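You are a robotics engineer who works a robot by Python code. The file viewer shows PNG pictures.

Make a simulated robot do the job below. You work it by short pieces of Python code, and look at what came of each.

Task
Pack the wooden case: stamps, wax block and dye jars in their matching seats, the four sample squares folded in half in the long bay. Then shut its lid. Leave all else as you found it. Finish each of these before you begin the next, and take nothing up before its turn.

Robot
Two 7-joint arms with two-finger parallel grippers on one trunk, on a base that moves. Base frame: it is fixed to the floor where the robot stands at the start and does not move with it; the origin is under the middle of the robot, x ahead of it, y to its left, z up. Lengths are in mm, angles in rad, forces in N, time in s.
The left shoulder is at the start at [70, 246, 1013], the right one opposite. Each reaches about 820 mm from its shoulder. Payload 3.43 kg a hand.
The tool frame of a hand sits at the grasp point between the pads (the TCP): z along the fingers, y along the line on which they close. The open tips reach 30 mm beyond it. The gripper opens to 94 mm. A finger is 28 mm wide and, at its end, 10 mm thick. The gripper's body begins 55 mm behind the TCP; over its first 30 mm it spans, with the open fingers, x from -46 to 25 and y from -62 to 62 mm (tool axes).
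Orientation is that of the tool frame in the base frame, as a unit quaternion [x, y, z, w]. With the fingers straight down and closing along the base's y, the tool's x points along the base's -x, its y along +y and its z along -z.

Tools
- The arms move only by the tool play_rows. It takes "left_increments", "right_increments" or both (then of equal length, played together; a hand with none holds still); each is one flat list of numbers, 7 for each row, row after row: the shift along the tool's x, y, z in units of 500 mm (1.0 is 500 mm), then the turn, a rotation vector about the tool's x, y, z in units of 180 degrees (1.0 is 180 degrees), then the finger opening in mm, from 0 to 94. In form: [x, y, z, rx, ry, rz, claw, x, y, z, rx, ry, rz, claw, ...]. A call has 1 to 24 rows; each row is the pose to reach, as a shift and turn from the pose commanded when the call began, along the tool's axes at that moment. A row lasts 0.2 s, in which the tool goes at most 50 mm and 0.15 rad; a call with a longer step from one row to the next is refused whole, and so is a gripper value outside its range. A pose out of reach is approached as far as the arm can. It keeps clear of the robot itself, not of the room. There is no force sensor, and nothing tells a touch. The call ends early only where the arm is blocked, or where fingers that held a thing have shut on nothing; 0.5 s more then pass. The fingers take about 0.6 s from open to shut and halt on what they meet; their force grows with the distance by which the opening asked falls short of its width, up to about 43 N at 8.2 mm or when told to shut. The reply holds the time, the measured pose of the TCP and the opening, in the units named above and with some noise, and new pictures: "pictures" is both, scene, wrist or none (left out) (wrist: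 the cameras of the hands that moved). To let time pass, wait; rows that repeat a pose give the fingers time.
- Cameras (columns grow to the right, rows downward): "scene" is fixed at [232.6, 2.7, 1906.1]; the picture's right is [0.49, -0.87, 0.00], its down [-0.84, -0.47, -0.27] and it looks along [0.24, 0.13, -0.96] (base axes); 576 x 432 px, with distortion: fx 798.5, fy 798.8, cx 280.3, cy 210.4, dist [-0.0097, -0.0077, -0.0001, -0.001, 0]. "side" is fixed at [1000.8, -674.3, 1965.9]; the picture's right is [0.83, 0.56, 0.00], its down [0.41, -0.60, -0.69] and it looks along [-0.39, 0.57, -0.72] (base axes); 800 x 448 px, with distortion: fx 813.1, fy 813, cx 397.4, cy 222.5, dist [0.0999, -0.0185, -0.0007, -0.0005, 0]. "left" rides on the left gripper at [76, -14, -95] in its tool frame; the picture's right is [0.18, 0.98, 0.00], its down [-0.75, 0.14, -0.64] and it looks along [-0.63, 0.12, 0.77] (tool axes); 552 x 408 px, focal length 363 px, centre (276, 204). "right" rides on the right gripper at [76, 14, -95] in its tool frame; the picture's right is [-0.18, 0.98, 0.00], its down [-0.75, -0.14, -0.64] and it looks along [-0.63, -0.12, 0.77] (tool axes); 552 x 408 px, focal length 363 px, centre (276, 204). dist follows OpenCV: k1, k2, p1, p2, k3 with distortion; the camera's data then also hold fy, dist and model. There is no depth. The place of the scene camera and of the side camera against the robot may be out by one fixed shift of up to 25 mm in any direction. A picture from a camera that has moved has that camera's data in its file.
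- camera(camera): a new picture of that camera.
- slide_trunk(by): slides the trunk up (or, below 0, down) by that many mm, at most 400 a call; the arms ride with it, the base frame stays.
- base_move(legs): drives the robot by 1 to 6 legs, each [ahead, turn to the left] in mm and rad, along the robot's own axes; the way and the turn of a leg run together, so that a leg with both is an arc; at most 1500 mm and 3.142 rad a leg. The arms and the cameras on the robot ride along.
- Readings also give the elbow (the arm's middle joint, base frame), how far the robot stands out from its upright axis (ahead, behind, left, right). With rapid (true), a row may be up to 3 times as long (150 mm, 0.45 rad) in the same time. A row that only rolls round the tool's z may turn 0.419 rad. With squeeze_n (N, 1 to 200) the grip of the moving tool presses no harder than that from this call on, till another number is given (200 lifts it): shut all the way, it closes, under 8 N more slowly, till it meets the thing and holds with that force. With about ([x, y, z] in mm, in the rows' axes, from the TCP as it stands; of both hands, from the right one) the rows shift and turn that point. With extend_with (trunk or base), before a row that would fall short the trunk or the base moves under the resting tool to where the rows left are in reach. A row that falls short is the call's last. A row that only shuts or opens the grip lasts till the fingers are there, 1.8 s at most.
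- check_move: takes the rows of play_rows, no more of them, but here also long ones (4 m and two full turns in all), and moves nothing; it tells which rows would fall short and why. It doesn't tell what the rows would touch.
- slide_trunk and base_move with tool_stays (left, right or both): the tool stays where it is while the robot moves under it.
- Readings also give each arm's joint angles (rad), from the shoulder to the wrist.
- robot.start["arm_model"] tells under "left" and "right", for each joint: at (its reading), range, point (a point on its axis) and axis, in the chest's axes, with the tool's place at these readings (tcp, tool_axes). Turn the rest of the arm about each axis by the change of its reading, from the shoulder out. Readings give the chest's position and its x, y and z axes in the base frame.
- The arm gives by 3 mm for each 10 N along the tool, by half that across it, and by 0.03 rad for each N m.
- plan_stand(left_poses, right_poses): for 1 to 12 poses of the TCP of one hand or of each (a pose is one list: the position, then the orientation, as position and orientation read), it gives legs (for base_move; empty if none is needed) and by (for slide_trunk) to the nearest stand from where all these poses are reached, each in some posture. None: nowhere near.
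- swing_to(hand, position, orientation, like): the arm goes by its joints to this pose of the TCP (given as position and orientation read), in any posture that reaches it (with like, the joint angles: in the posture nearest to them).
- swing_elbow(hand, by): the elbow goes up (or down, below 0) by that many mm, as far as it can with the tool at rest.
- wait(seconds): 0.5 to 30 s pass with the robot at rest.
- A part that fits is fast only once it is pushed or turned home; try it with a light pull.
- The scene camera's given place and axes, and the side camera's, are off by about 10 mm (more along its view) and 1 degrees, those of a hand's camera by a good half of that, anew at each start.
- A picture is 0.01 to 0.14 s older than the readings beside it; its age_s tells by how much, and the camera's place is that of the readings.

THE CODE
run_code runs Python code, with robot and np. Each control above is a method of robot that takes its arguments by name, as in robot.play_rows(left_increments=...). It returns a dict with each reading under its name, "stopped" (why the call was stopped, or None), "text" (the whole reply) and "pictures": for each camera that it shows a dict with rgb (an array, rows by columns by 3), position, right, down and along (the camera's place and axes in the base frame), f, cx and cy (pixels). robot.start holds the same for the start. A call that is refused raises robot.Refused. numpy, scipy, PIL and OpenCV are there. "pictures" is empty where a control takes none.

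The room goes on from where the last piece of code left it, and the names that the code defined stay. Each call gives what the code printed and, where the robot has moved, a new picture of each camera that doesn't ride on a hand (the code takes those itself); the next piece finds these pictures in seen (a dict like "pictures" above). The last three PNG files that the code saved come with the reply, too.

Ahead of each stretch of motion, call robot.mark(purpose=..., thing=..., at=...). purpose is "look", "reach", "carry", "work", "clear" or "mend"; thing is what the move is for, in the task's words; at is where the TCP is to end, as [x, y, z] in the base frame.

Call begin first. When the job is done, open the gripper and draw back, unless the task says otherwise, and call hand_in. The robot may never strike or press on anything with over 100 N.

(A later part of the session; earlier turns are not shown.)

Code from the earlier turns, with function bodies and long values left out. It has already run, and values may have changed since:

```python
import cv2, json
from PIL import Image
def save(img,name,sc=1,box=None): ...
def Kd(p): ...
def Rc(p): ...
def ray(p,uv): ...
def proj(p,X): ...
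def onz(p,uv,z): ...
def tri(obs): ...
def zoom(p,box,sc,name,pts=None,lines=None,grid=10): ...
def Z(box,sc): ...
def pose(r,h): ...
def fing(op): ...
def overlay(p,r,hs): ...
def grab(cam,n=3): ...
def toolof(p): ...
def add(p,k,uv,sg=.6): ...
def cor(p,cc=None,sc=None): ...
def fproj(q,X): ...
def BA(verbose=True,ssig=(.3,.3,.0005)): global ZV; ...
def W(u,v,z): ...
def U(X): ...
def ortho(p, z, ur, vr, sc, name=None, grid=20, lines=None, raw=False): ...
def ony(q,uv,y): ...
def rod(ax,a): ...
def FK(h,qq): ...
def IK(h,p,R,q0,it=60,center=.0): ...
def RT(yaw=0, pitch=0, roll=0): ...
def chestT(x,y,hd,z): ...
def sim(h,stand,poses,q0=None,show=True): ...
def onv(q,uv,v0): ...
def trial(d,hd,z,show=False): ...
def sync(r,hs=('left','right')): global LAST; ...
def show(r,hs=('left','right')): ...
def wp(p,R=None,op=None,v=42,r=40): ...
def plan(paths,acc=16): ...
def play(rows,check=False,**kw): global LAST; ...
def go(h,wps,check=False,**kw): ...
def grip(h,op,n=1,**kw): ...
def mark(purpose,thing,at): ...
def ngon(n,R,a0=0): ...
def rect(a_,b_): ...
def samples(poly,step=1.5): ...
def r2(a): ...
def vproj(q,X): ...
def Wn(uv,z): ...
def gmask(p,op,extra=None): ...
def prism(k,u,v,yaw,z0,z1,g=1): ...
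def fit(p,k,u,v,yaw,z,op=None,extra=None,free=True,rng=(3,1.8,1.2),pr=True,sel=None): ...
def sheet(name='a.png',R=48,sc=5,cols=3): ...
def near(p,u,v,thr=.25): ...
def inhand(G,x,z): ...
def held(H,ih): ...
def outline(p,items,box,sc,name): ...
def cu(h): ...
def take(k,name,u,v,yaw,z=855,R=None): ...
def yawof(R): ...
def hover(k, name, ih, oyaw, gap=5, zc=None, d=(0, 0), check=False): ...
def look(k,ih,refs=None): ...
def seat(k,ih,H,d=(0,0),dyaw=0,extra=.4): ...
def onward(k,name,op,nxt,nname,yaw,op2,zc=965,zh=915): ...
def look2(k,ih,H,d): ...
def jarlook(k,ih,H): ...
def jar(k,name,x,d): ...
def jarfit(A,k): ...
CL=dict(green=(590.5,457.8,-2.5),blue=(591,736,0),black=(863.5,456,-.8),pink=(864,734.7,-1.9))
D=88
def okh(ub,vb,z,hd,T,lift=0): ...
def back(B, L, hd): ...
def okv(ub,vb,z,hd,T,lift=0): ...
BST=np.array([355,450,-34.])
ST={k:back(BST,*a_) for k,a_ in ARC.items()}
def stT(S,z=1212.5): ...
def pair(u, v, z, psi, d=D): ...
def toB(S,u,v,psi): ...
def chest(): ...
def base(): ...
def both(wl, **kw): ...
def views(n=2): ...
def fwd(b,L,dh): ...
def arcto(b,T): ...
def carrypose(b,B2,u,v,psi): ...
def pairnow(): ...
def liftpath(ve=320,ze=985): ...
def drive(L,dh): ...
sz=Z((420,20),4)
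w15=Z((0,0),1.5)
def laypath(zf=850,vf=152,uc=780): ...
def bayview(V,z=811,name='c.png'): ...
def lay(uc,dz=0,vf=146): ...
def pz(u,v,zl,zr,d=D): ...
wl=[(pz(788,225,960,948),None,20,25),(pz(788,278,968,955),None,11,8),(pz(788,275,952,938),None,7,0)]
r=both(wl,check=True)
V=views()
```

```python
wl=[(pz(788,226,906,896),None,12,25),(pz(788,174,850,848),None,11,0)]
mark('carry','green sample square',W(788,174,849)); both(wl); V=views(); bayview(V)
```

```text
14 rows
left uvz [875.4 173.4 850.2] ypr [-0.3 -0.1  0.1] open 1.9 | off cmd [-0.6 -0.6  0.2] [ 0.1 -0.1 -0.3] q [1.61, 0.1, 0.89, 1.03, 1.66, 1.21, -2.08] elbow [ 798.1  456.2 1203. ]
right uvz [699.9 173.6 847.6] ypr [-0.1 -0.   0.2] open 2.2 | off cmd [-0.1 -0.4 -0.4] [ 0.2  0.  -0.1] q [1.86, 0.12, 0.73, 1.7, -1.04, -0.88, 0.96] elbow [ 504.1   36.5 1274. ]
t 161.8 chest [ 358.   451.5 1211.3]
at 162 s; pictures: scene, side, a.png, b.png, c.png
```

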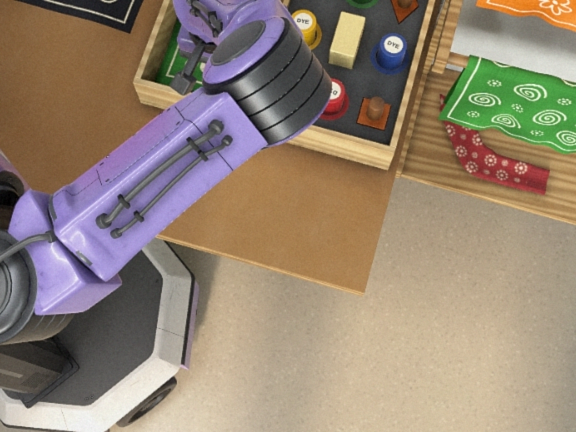

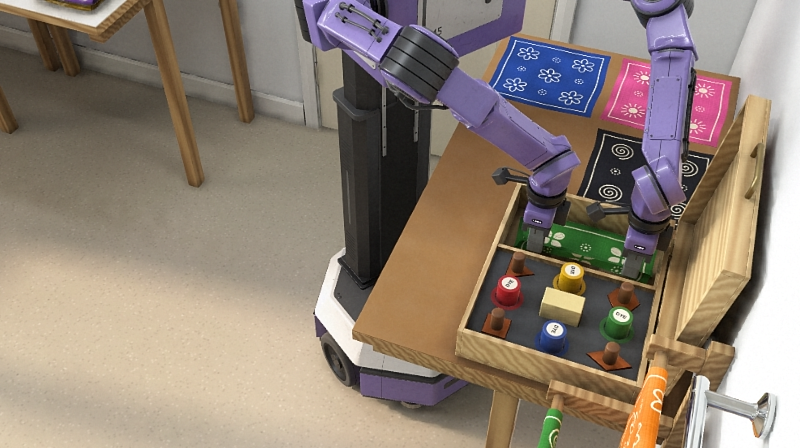

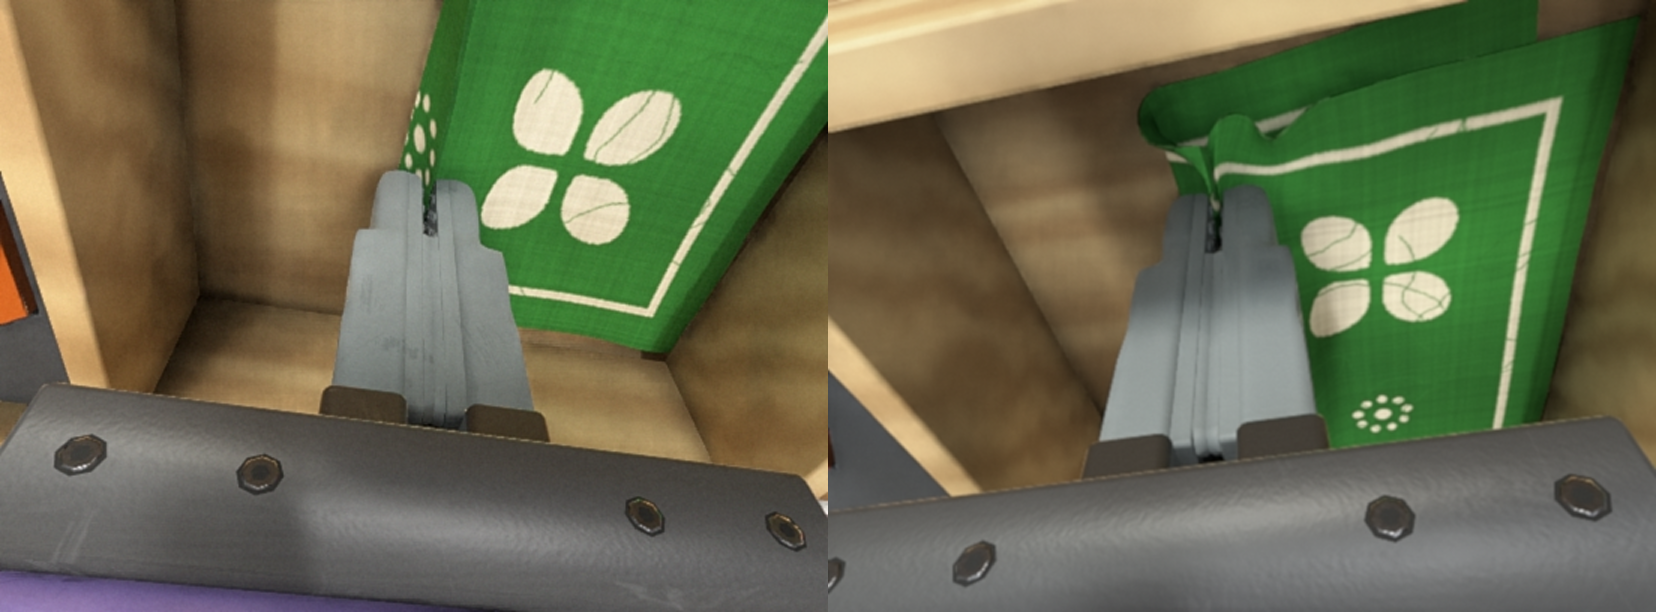

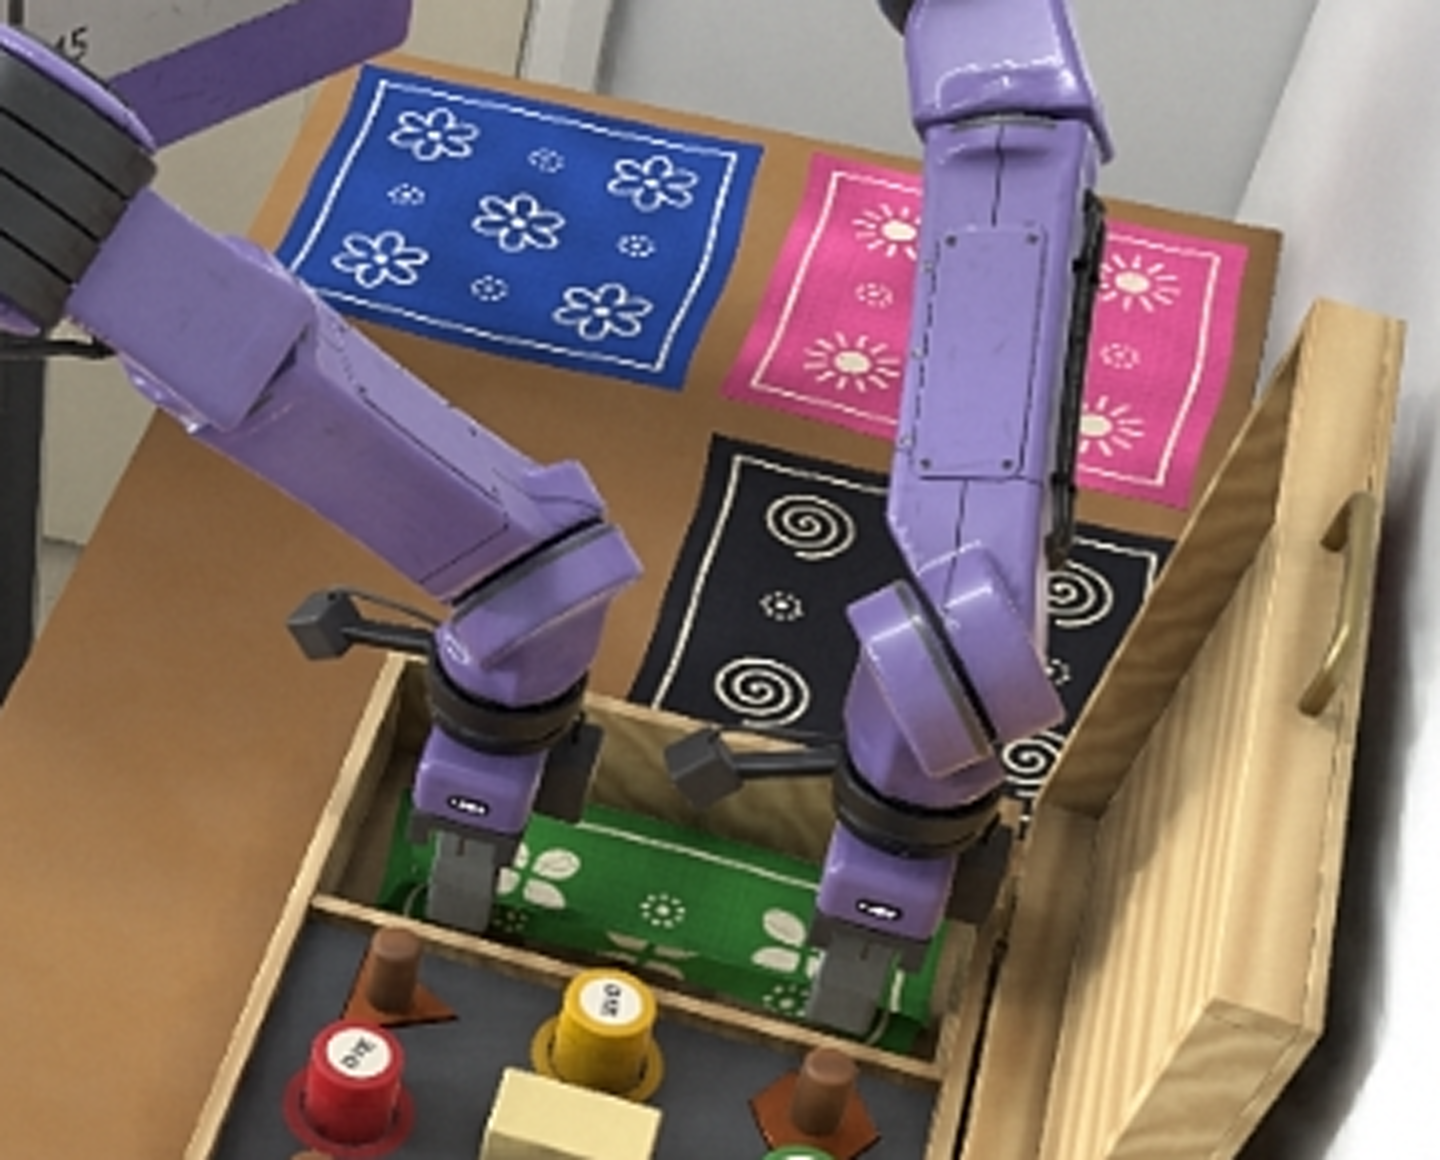

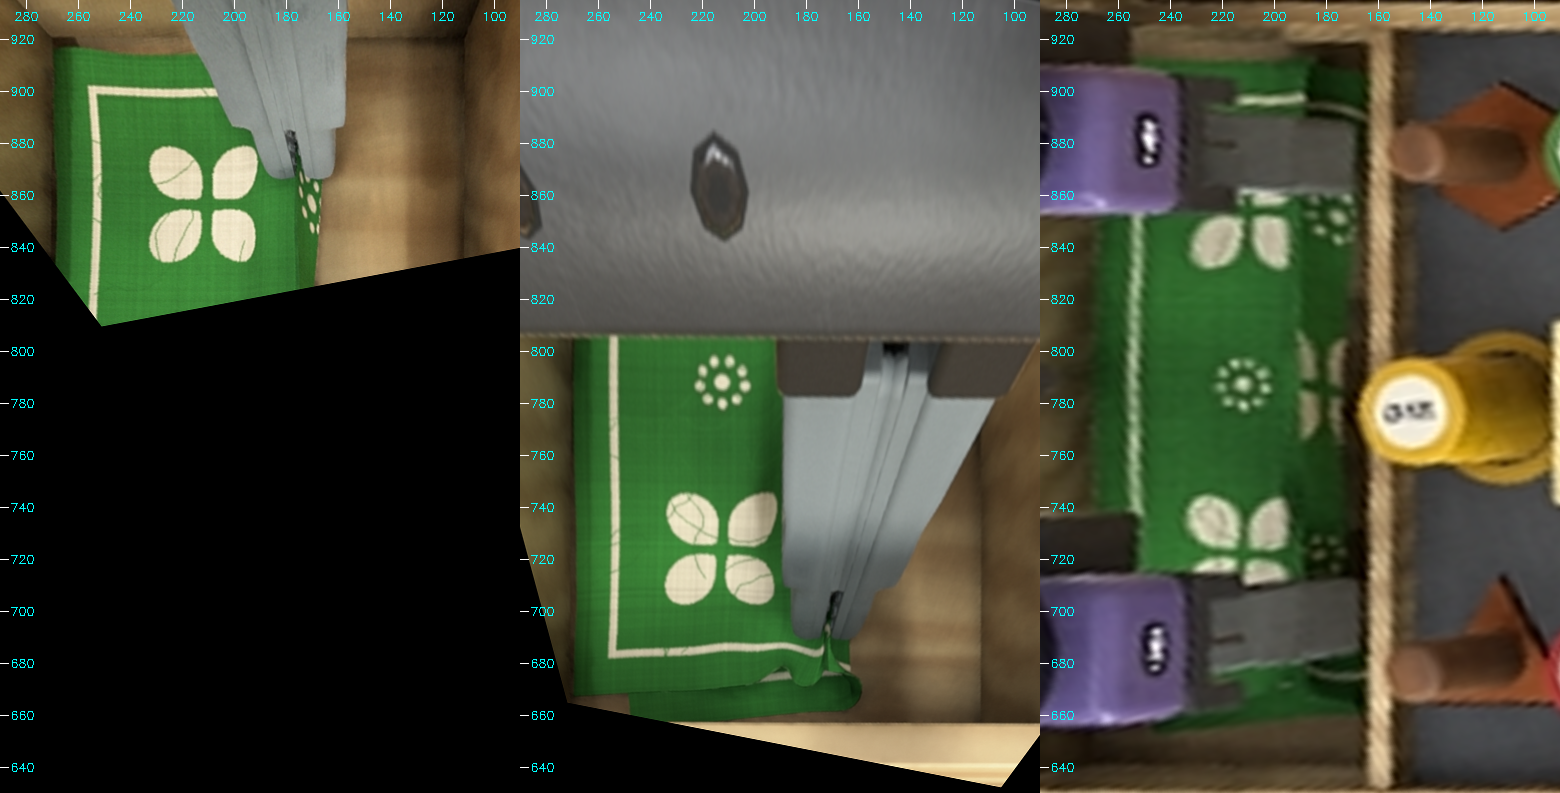

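```python
mark('work','green sample square',W(700,186,847))
go('right',[wp(W(700,186,847),v=7)])
mark('clear','green sample square',W(788,185,930))
grip(['left','right'],28)
play(plan({'left':[wp(W(876,174,935),v=25)],'right':[wp(W(700,186,935),v=25)]})); V=views(); bayview(V)
```

```text
2 rows
right uvz [699.9 185.4 846.6] ypr [-0.1 -0.   0.1] open 2.2 | off cmd [-0.1 -0.6 -0.4] [ 0.1  0.  -0.1] q [1.85, 0.1, 0.74, 1.7, -1.06, -0.89, 1.0] elbow [ 508.4   41.7 1272. ]
t 162.7 chest [ 358.   451.4 1213.2]
1 rows
left uvz [875.7 173.1 850. ] ypr [-0.3 -0.1  0.1] open 27.9 | off cmd [-0.3 -0.9  0. ] [ 0.1 -0.1 -0.3] q [1.6, 0.09, 0.89, 1.02, 1.66, 1.21, -2.08] elbow [ 797.1  456.4 1203. ]
right uvz [700.  185.3 846.5] ypr [-0.1  0.1  0.2] open 28.2 | off cmd [ 0.  -0.7 -0.5] [ 0.2  0.1 -0.1] q [1.85, 0.1, 0.74, 1.7, -1.06, -0.89, 1.0] elbow [ 508.4   41.7 1272. ]
t 163.3 chest [ 358.1  451.3 1213.2]
5 rows
left uvz [876.  172.9 934.7] ypr [-0.3 -0.1  0.1] open 27.9 | off cmd [ 0.  -1.1 -0.3] [ 0.1 -0.1 -0.3] q [1.78, 0.16, 0.92, 1.16, 1.68, 1.33, -2.09] elbow [ 804.1  473.3 1257. ]
right uvz [700.7 185.1 935.1] ypr [-0.1 -0.   0.2] open 28.2 | off cmd [ 0.7 -0.9  0.1] [ 0.2  0.  -0.1] q [2.04, 0.19, 0.83, 1.81, -0.89, -1.04, 0.98] elbow [ 479.5   32.  1326. ]
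t 164.9 chest [ 358.3  451.3 1212.9]
at 165 s; pictures: scene, side, a.png, b.png, c.png
```

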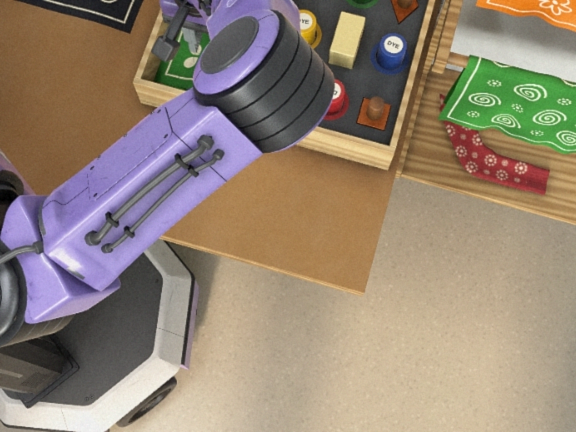

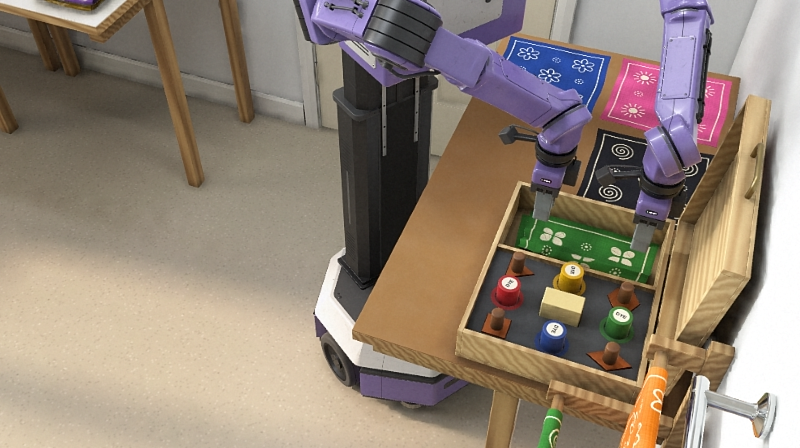

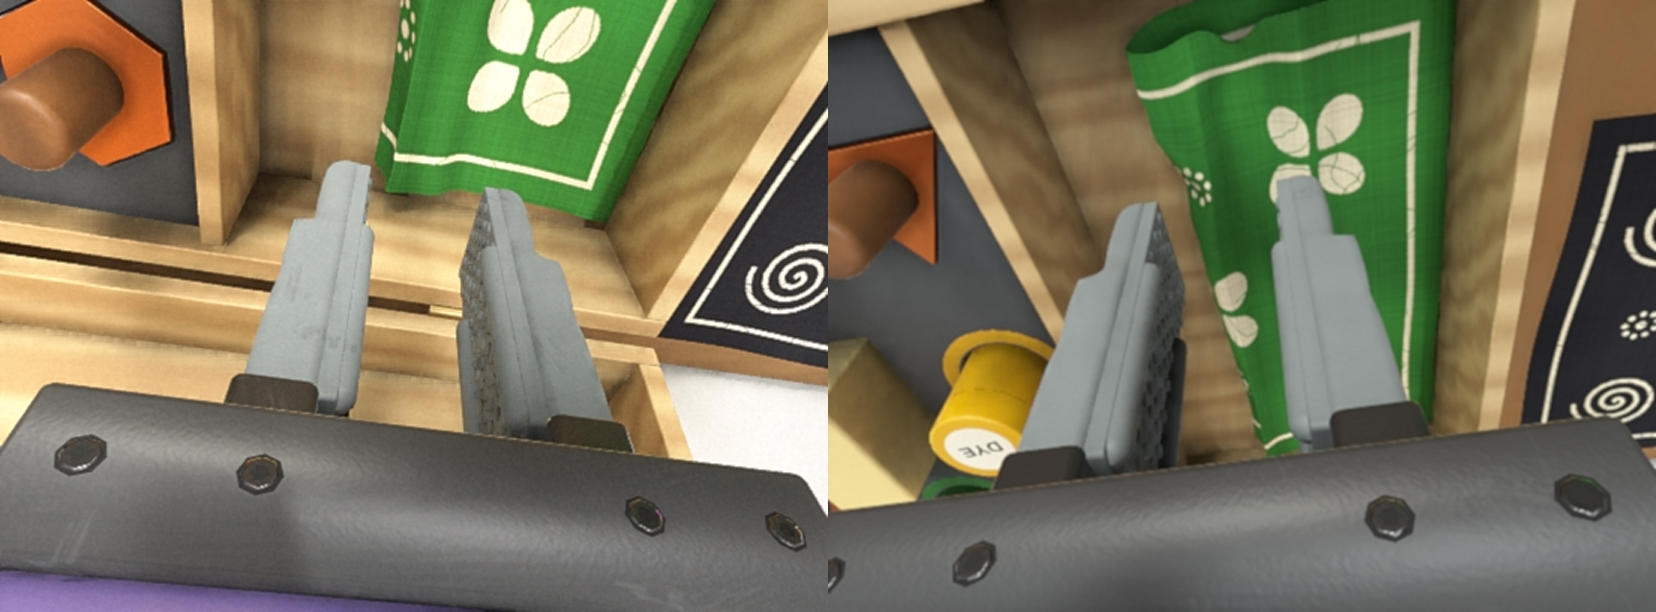

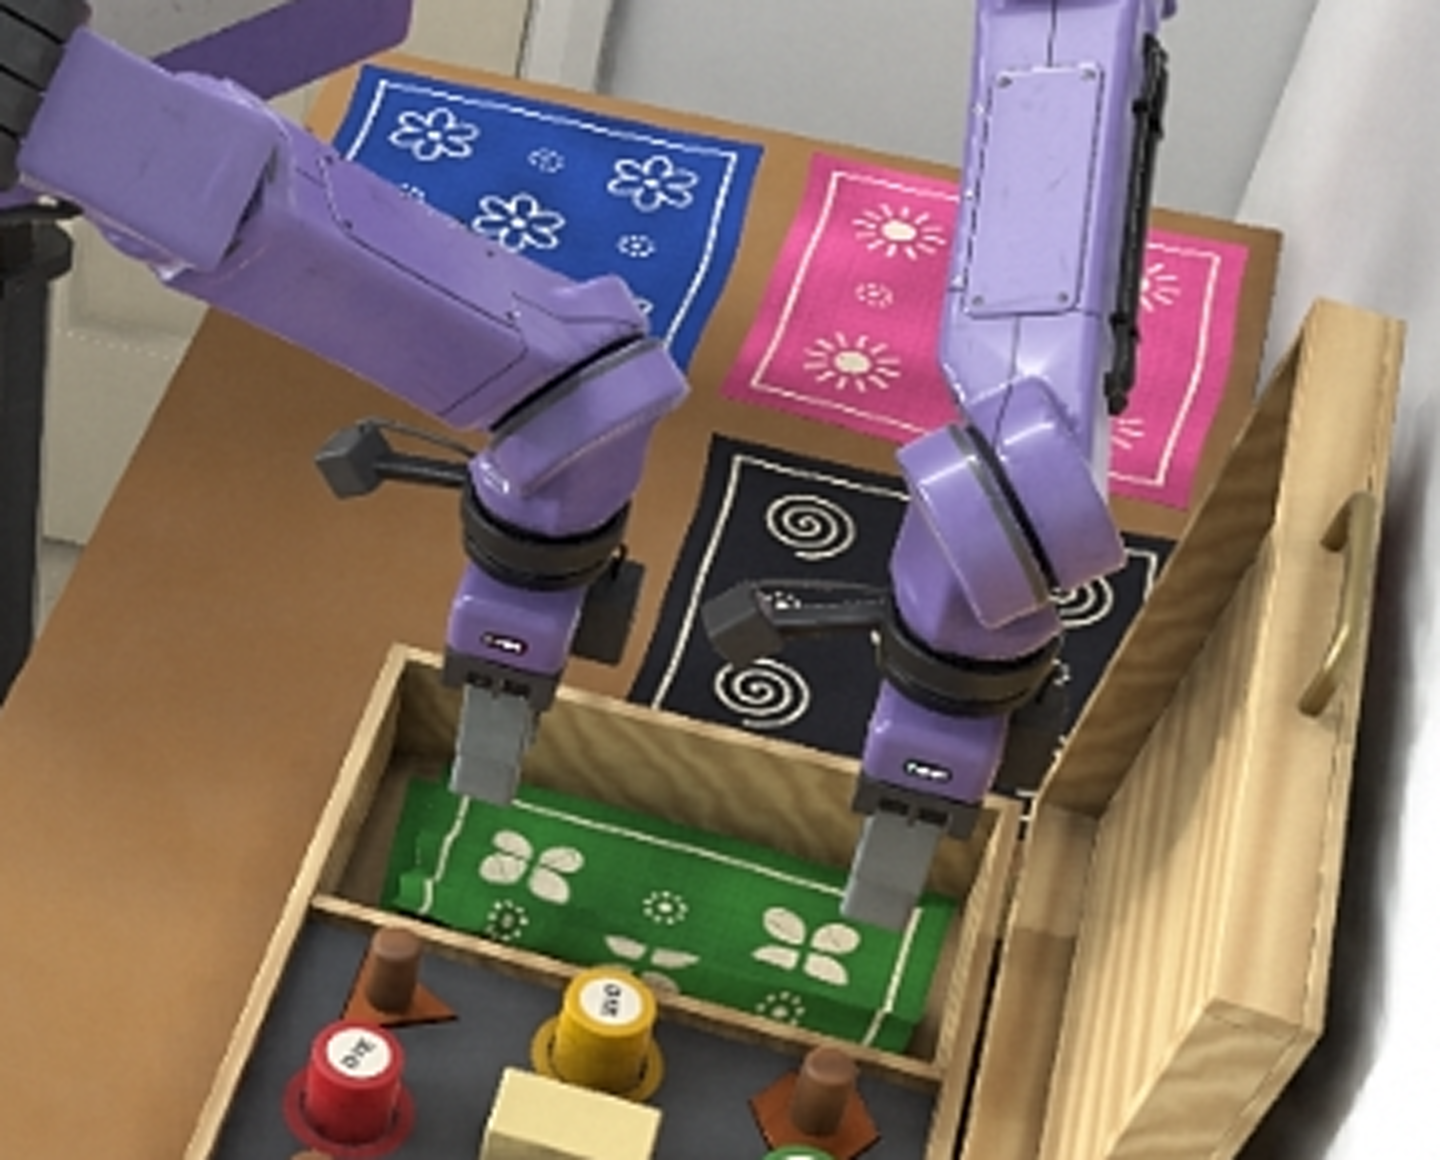

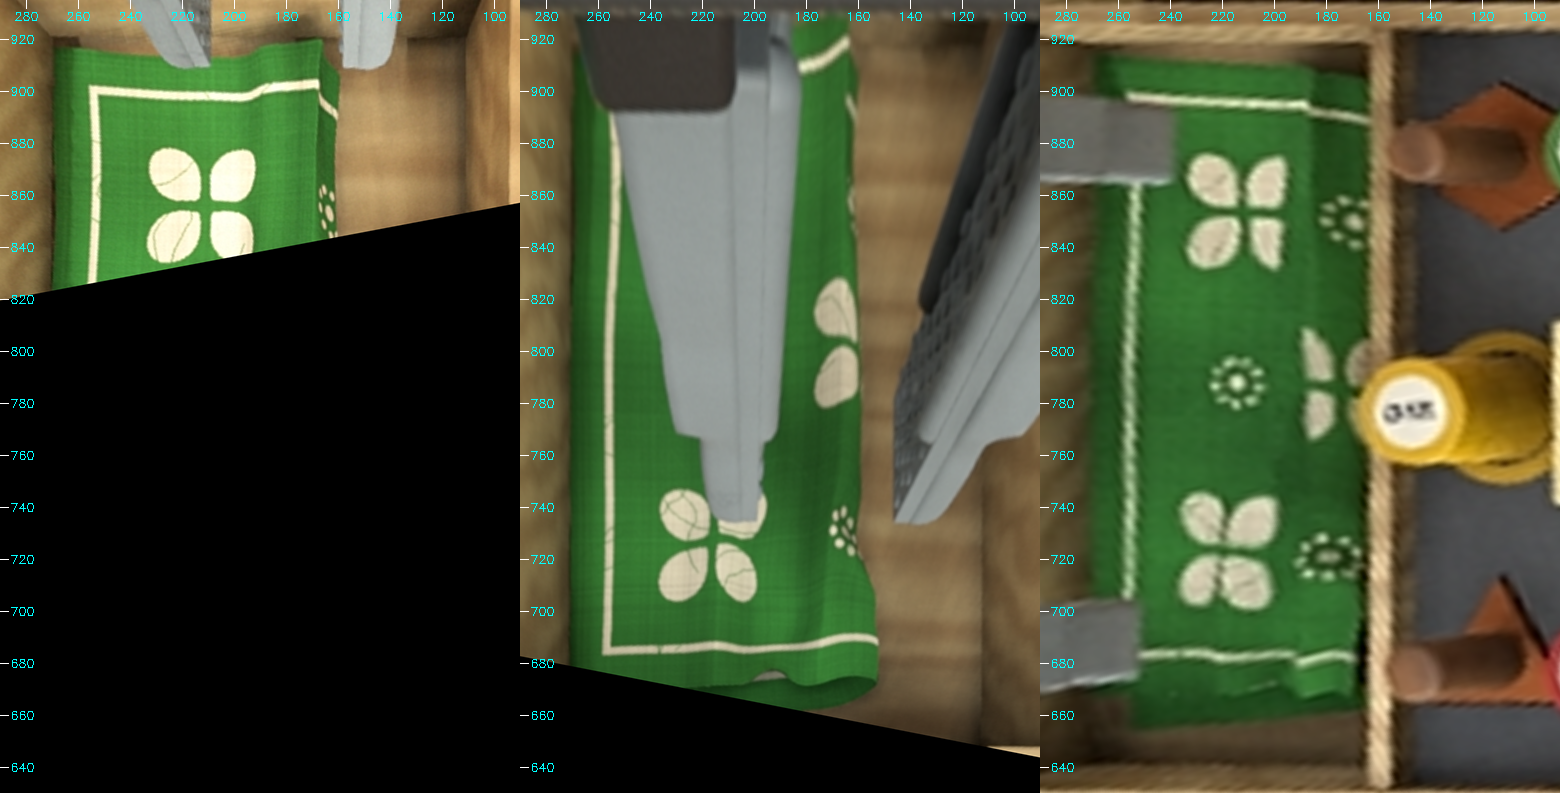

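```python
def leave(k,op=36):
    u,v,a_=CL[k]; mark('reach',k+' sample square',W(u,v,828))
    l,r_=cu('left'),cu('right'); wl=[]
    if l[2]<900: wl=[(dict(left=(W(l[0],l[1],965),RT(0)),right=(W(r_[0],r_[1],965),RT(0))),None,30,45)]
    wl+=[(pair(775,320,965,0),op,42,0)]
    r=both(wl,check=True); assert 'every row is in reach' in r['text']; both(wl)
    drive(*arcto(base(),ST[k]))
def approach(k,op=36,zp=828,go_=True):
    u,v,a_=CL[k]; u0,v0,z0,p0,d0=pairnow(); p1=90+a_
    wl=[(pair(u0+(u-u0)*t,v0+(v-v0)*t,z0+(915-z0)*t*t,p0+(p1-p0)*t),op,42,35) for t in(.5,1)]
    wl+=[(pair(u,v,850,p1),op,25,5),(pair(u,v,zp,p1),op,9,0)]
    r=both(wl,check=True); assert 'every row is in reach' in r['text']
    if go_: both(wl)
leave('black'); approach('black',go_=False)
A={h:grab(h) for h in('left','right')}
Image.fromarray(np.hstack([ortho(A[h],800,(715,1015),(305,605),2.6) for h in A])).save('a.png')
```

```text
6 rows: every row is in reach
6 rows
left uvz [862.8 318.8 965. ] ypr [-0.3 -0.1 -0. ] open 35.9 | off cmd [-0.2 -1.2  0. ] [ 0.  -0.1 -0.3] q [2.08, 0.61, 0.78, 1.82, 1.57, 1.22, -1.94] elbow [ 826.6  610.7 1316. ]
right uvz [687.7 319.9 964.8] ypr [-0.1  0.1  0.1] open 36.2 | off cmd [ 0.7 -0.1 -0.2] [ 0.1  0.1 -0.1] q [2.13, -0.09, 1.0, 1.83, -0.77, -1.05, 1.25] elbow [ 514.   110.2 1351. ]
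t 166.6 chest [ 358.2  451.5 1212.6]
left uvz [859.9 521.7 964.5] ypr [21.3  0.  -0.1] open 35.9 | off cmd [0. 0. 0.] [0. 0. 0.] q [2.08, 0.61, 0.78, 1.82, 1.57, 1.22, -1.94] elbow [ 718.9  780.3 1316. ]
right uvz [696.3 457.6 964.5] ypr [21.6  0.1  0.1] open 36.2 | off cmd [0. 0. 0.] [0. 0. 0.] q [2.13, -0.09, 0.99, 1.83, -0.78, -1.05, 1.25] elbow [ 612.3  198.3 1352. ]
t 168.6 chest [ 341.9  459.4 1212.6]
[341.9 459.4 -12.6]
16 rows: every row is in reach
at 169 s; pictures: scene, side, a.png
```

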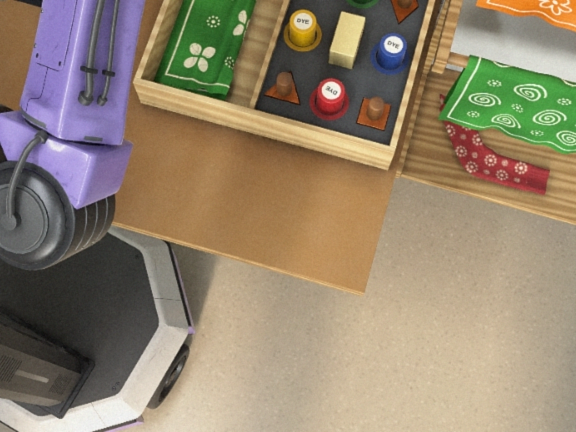

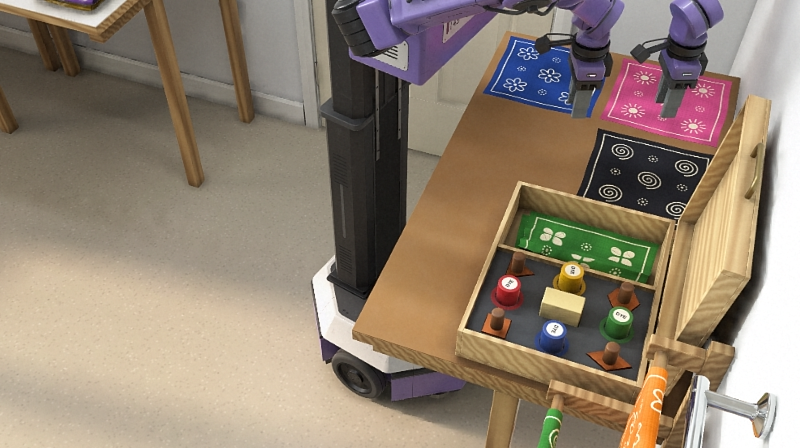

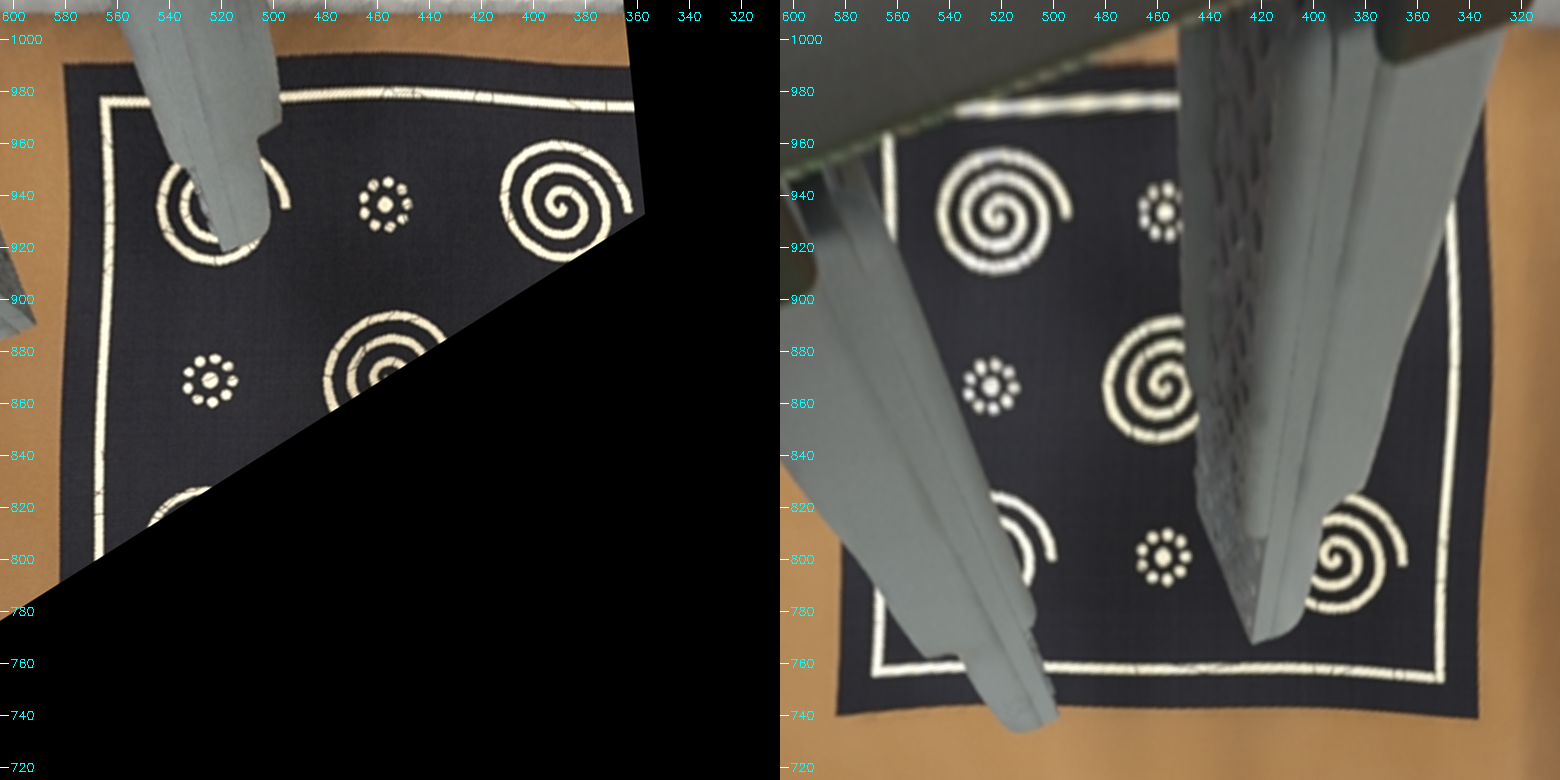

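```python
CL['black']=(864.3,457.6,-.4)
approach('black'); V0=views()
mark('work','black sample square',W(864,458,828)); grip(['left','right'],0); V=views()
Image.fromarray(np.hstack([cv2.resize(V0[h]['rgb'],None,fx=1.5,fy=1.5,interpolation=cv2.INTER_CUBIC) for h in('left','right')])).save('c.png')
```

```text
16 rows: every row is in reach
16 rows
left uvz [864.9 545.4 831.8] ypr [89.6 -0.2 -0.1] open 35.8 | off cmd [-0.1 -0.2  3.8] [ 0.3 -0.1 -0. ] q [1.77, 0.57, 0.73, 1.66, 1.45, 0.98, -0.66] elbow [ 742.   764.7 1242. ]
right uvz [863.3 368.7 831.3] ypr [89.7  0.1 -0.2] open 36.1 | off cmd [-0.4 -0.9  3.3] [-0.1 -0.3  0.1] q [1.49, -0.01, 1.05, 1.07, -1.03, -1.26, -0.38] elbow [ 642.4  168.8 1174. ]
t 172.2 chest [ 339.8  458.9 1213.3]
1 rows
left uvz [863.6 544.8 831.7] ypr [89.5  0.  -0.3] open 2.0 | off cmd [-1.3 -0.8  3.7] [ 0.  -0.3 -0.1] q [1.77, 0.57, 0.73, 1.66, 1.45, 0.98, -0.65] elbow [ 741.3  765.9 1242. ]
right uvz [862.1 369.4 831.2] ypr [89.3  0.1 -0.2] open 1.8 | off cmd [-1.6 -0.2  3.2] [-0.1 -0.3 -0.3] q [1.49, -0.01, 1.04, 1.07, -1.03, -1.26, -0.37] elbow [ 642.4  168.8 1175. ]
t 177.3 chest [ 339.6  459.  1212.9]
at 177 s; pictures: scene, side, a.png, b.png, c.png
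```

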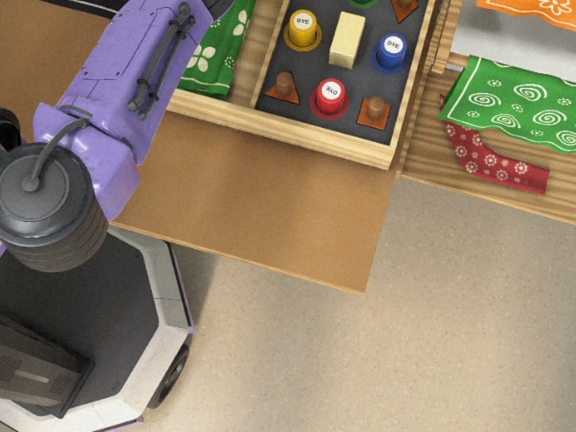

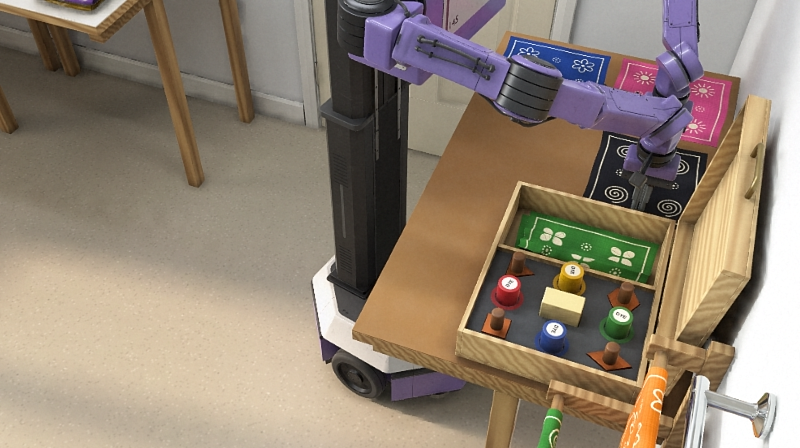

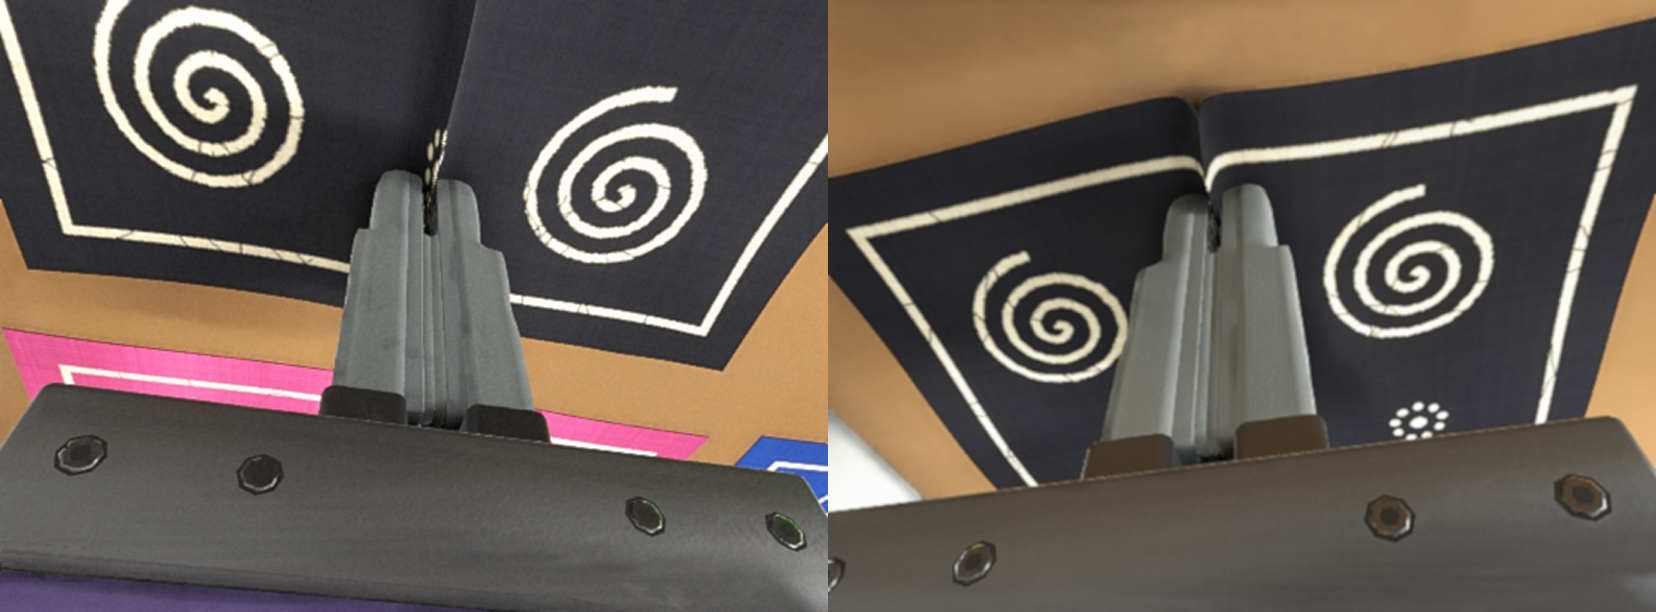

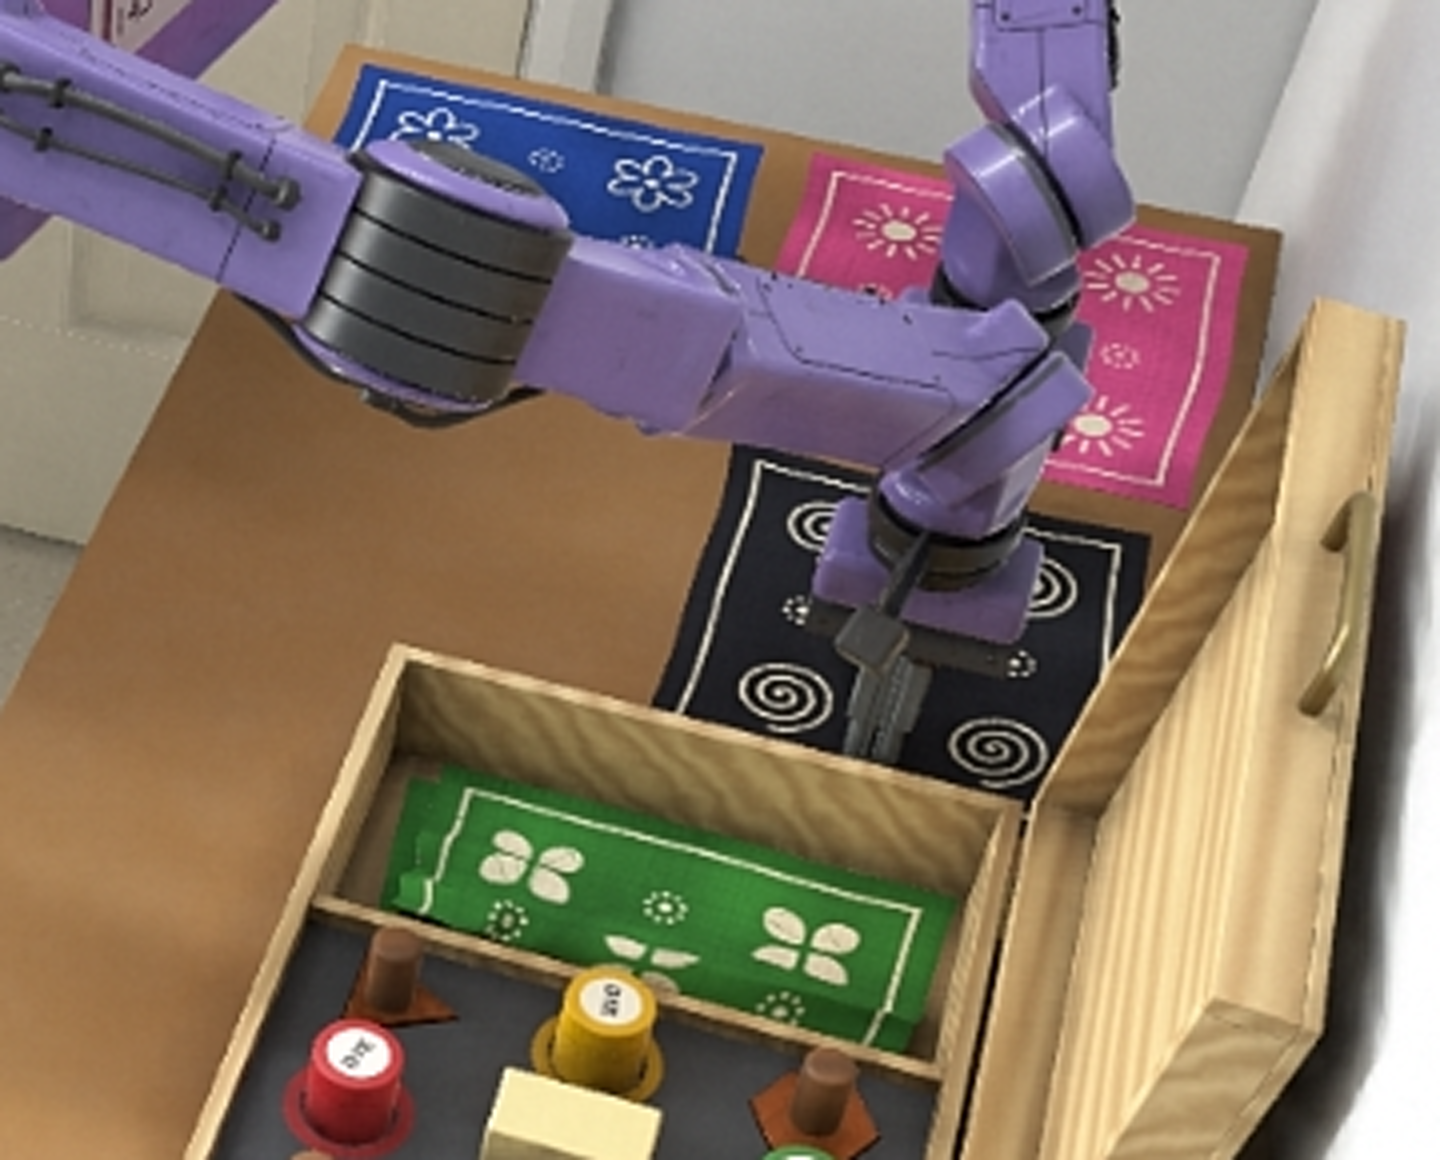

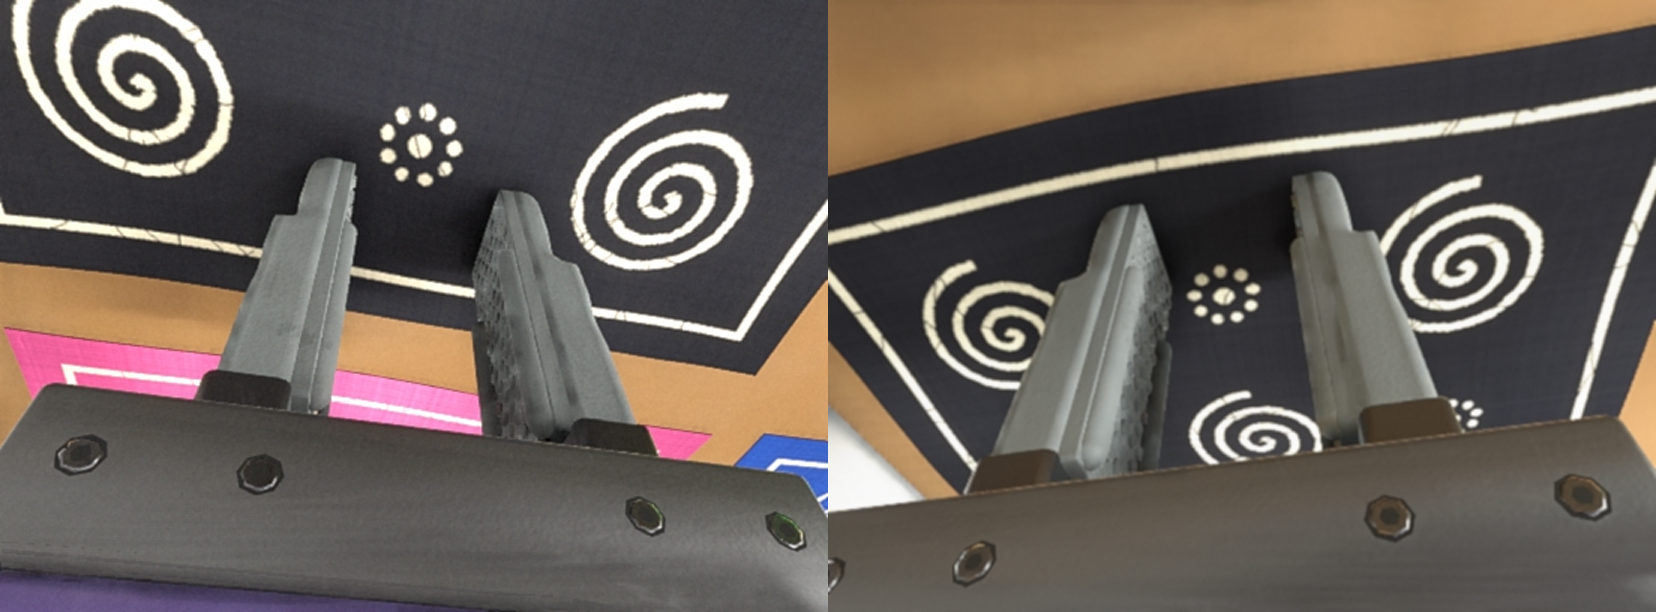

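```python
def liftpath(ve=250,ze=1028,ue=783):
    b0=base(); L,dh=arcto(b0,BST); B2=fwd(b0,L,dh); u1,v1,p1=carrypose(b0,B2,ue,ve,0); u0,v0,z0,p0,d0=pairnow()
    print('arc',round(L),round(dh,1),'B',B2,'to',round(u1),round(v1),round(p1))
    wl=[(pair(u0,v0,985,p0),None,24,35)]
    for t in(.25,.5,.75,1): wl.append((pair(u0+(u1-u0)*t,v0+(v1-v0)*t,985+(ze-985)*min(1,t*2),p0+(p1-p0)*t),None,30,15))
    return wl,(L,dh)
def fetch(k):
    wl,arc=liftpath(); r=both(wl,check=True); assert 'every row is in reach' in r['text']
    mark('work',k+' sample square',(wl[-1][0]['left'][0]+wl[-1][0]['right'][0])/2); r=both(wl)
    assert min(r['left_opening'],r['right_opening'])>1
    mark('carry',k+' sample square',W(783,250,1028)); drive(*arc); print(np.round(pairnow(),1))
print('left end corners',U(onz(cor(V['left']),[w15(27,267),w15(724,370),w15(67,229),w15(706,331)],801)),'right end line corners',U(onz(cor(V['right']),[w15(854-828,234),w15(1630-828,92)],801)))
fetch('black'); V=views(1)
```

```text
left end corners [[972.1 580.3 801. ]
 [754.8 581.4 801. ]
 [957.7 564.5 801. ]
 [769.7 566.3 801. ]] right end line corners [[955.7 348.2 801. ]
 [769.4 350.3 801. ]]
arc 18 -21.4 B [355.9 452.  -34. ] to 811 426 21
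21 rows: every row is in reach
21 rows
left uvz [ 892.7  458.1 1027.9] ypr [21.4  0.1 -0.2] open 2.0 | off cmd [-0.2 -0.4 -0.1] [-0.2 -0.1  0.1] q [2.07, 0.44, 0.92, 1.57, 1.66, 1.41, -2.06] elbow [ 727.6  729.  1328. ]
right uvz [ 729.2  393.9 1027.7] ypr [21.4  0.1 -0.2] open 1.9 | off cmd [ 0.1 -0.6 -0.3] [-0.2 -0.1  0.1] q [2.25, 0.12, 0.98, 1.87, -0.64, -1.18, 1.09] elbow [ 583.5  140.3 1383. ]
t 182.0 chest [ 341.9  458.8 1213.3]
left uvz [ 871.5  250.8 1027.6] ypr [ 0.1  0.1 -0.1] open 2.0 | off cmd [0. 0. 0.] [0. 0. 0.] q [2.07, 0.44, 0.92, 1.57, 1.66, 1.41, -2.06] elbow [ 815.5  563.  1328. ]
right uvz [ 696.   250.4 1028.1] ypr [0.2 0.1 0.1] open 1.9 | off cmd [0. 0. 0.] [0. 0. 0.] q [2.25, 0.13, 0.98, 1.87, -0.63, -1.18, 1.08] elbow [ 467.9   66.4 1383. ]
t 184.3 chest [ 358.6  451.9 1213.3]
[358.6 451.9 -34. ]
[ 783.8  250.6 1027.8    0.1   87.8]
at 185 s; pictures: scene, side, a.png, b.png
```

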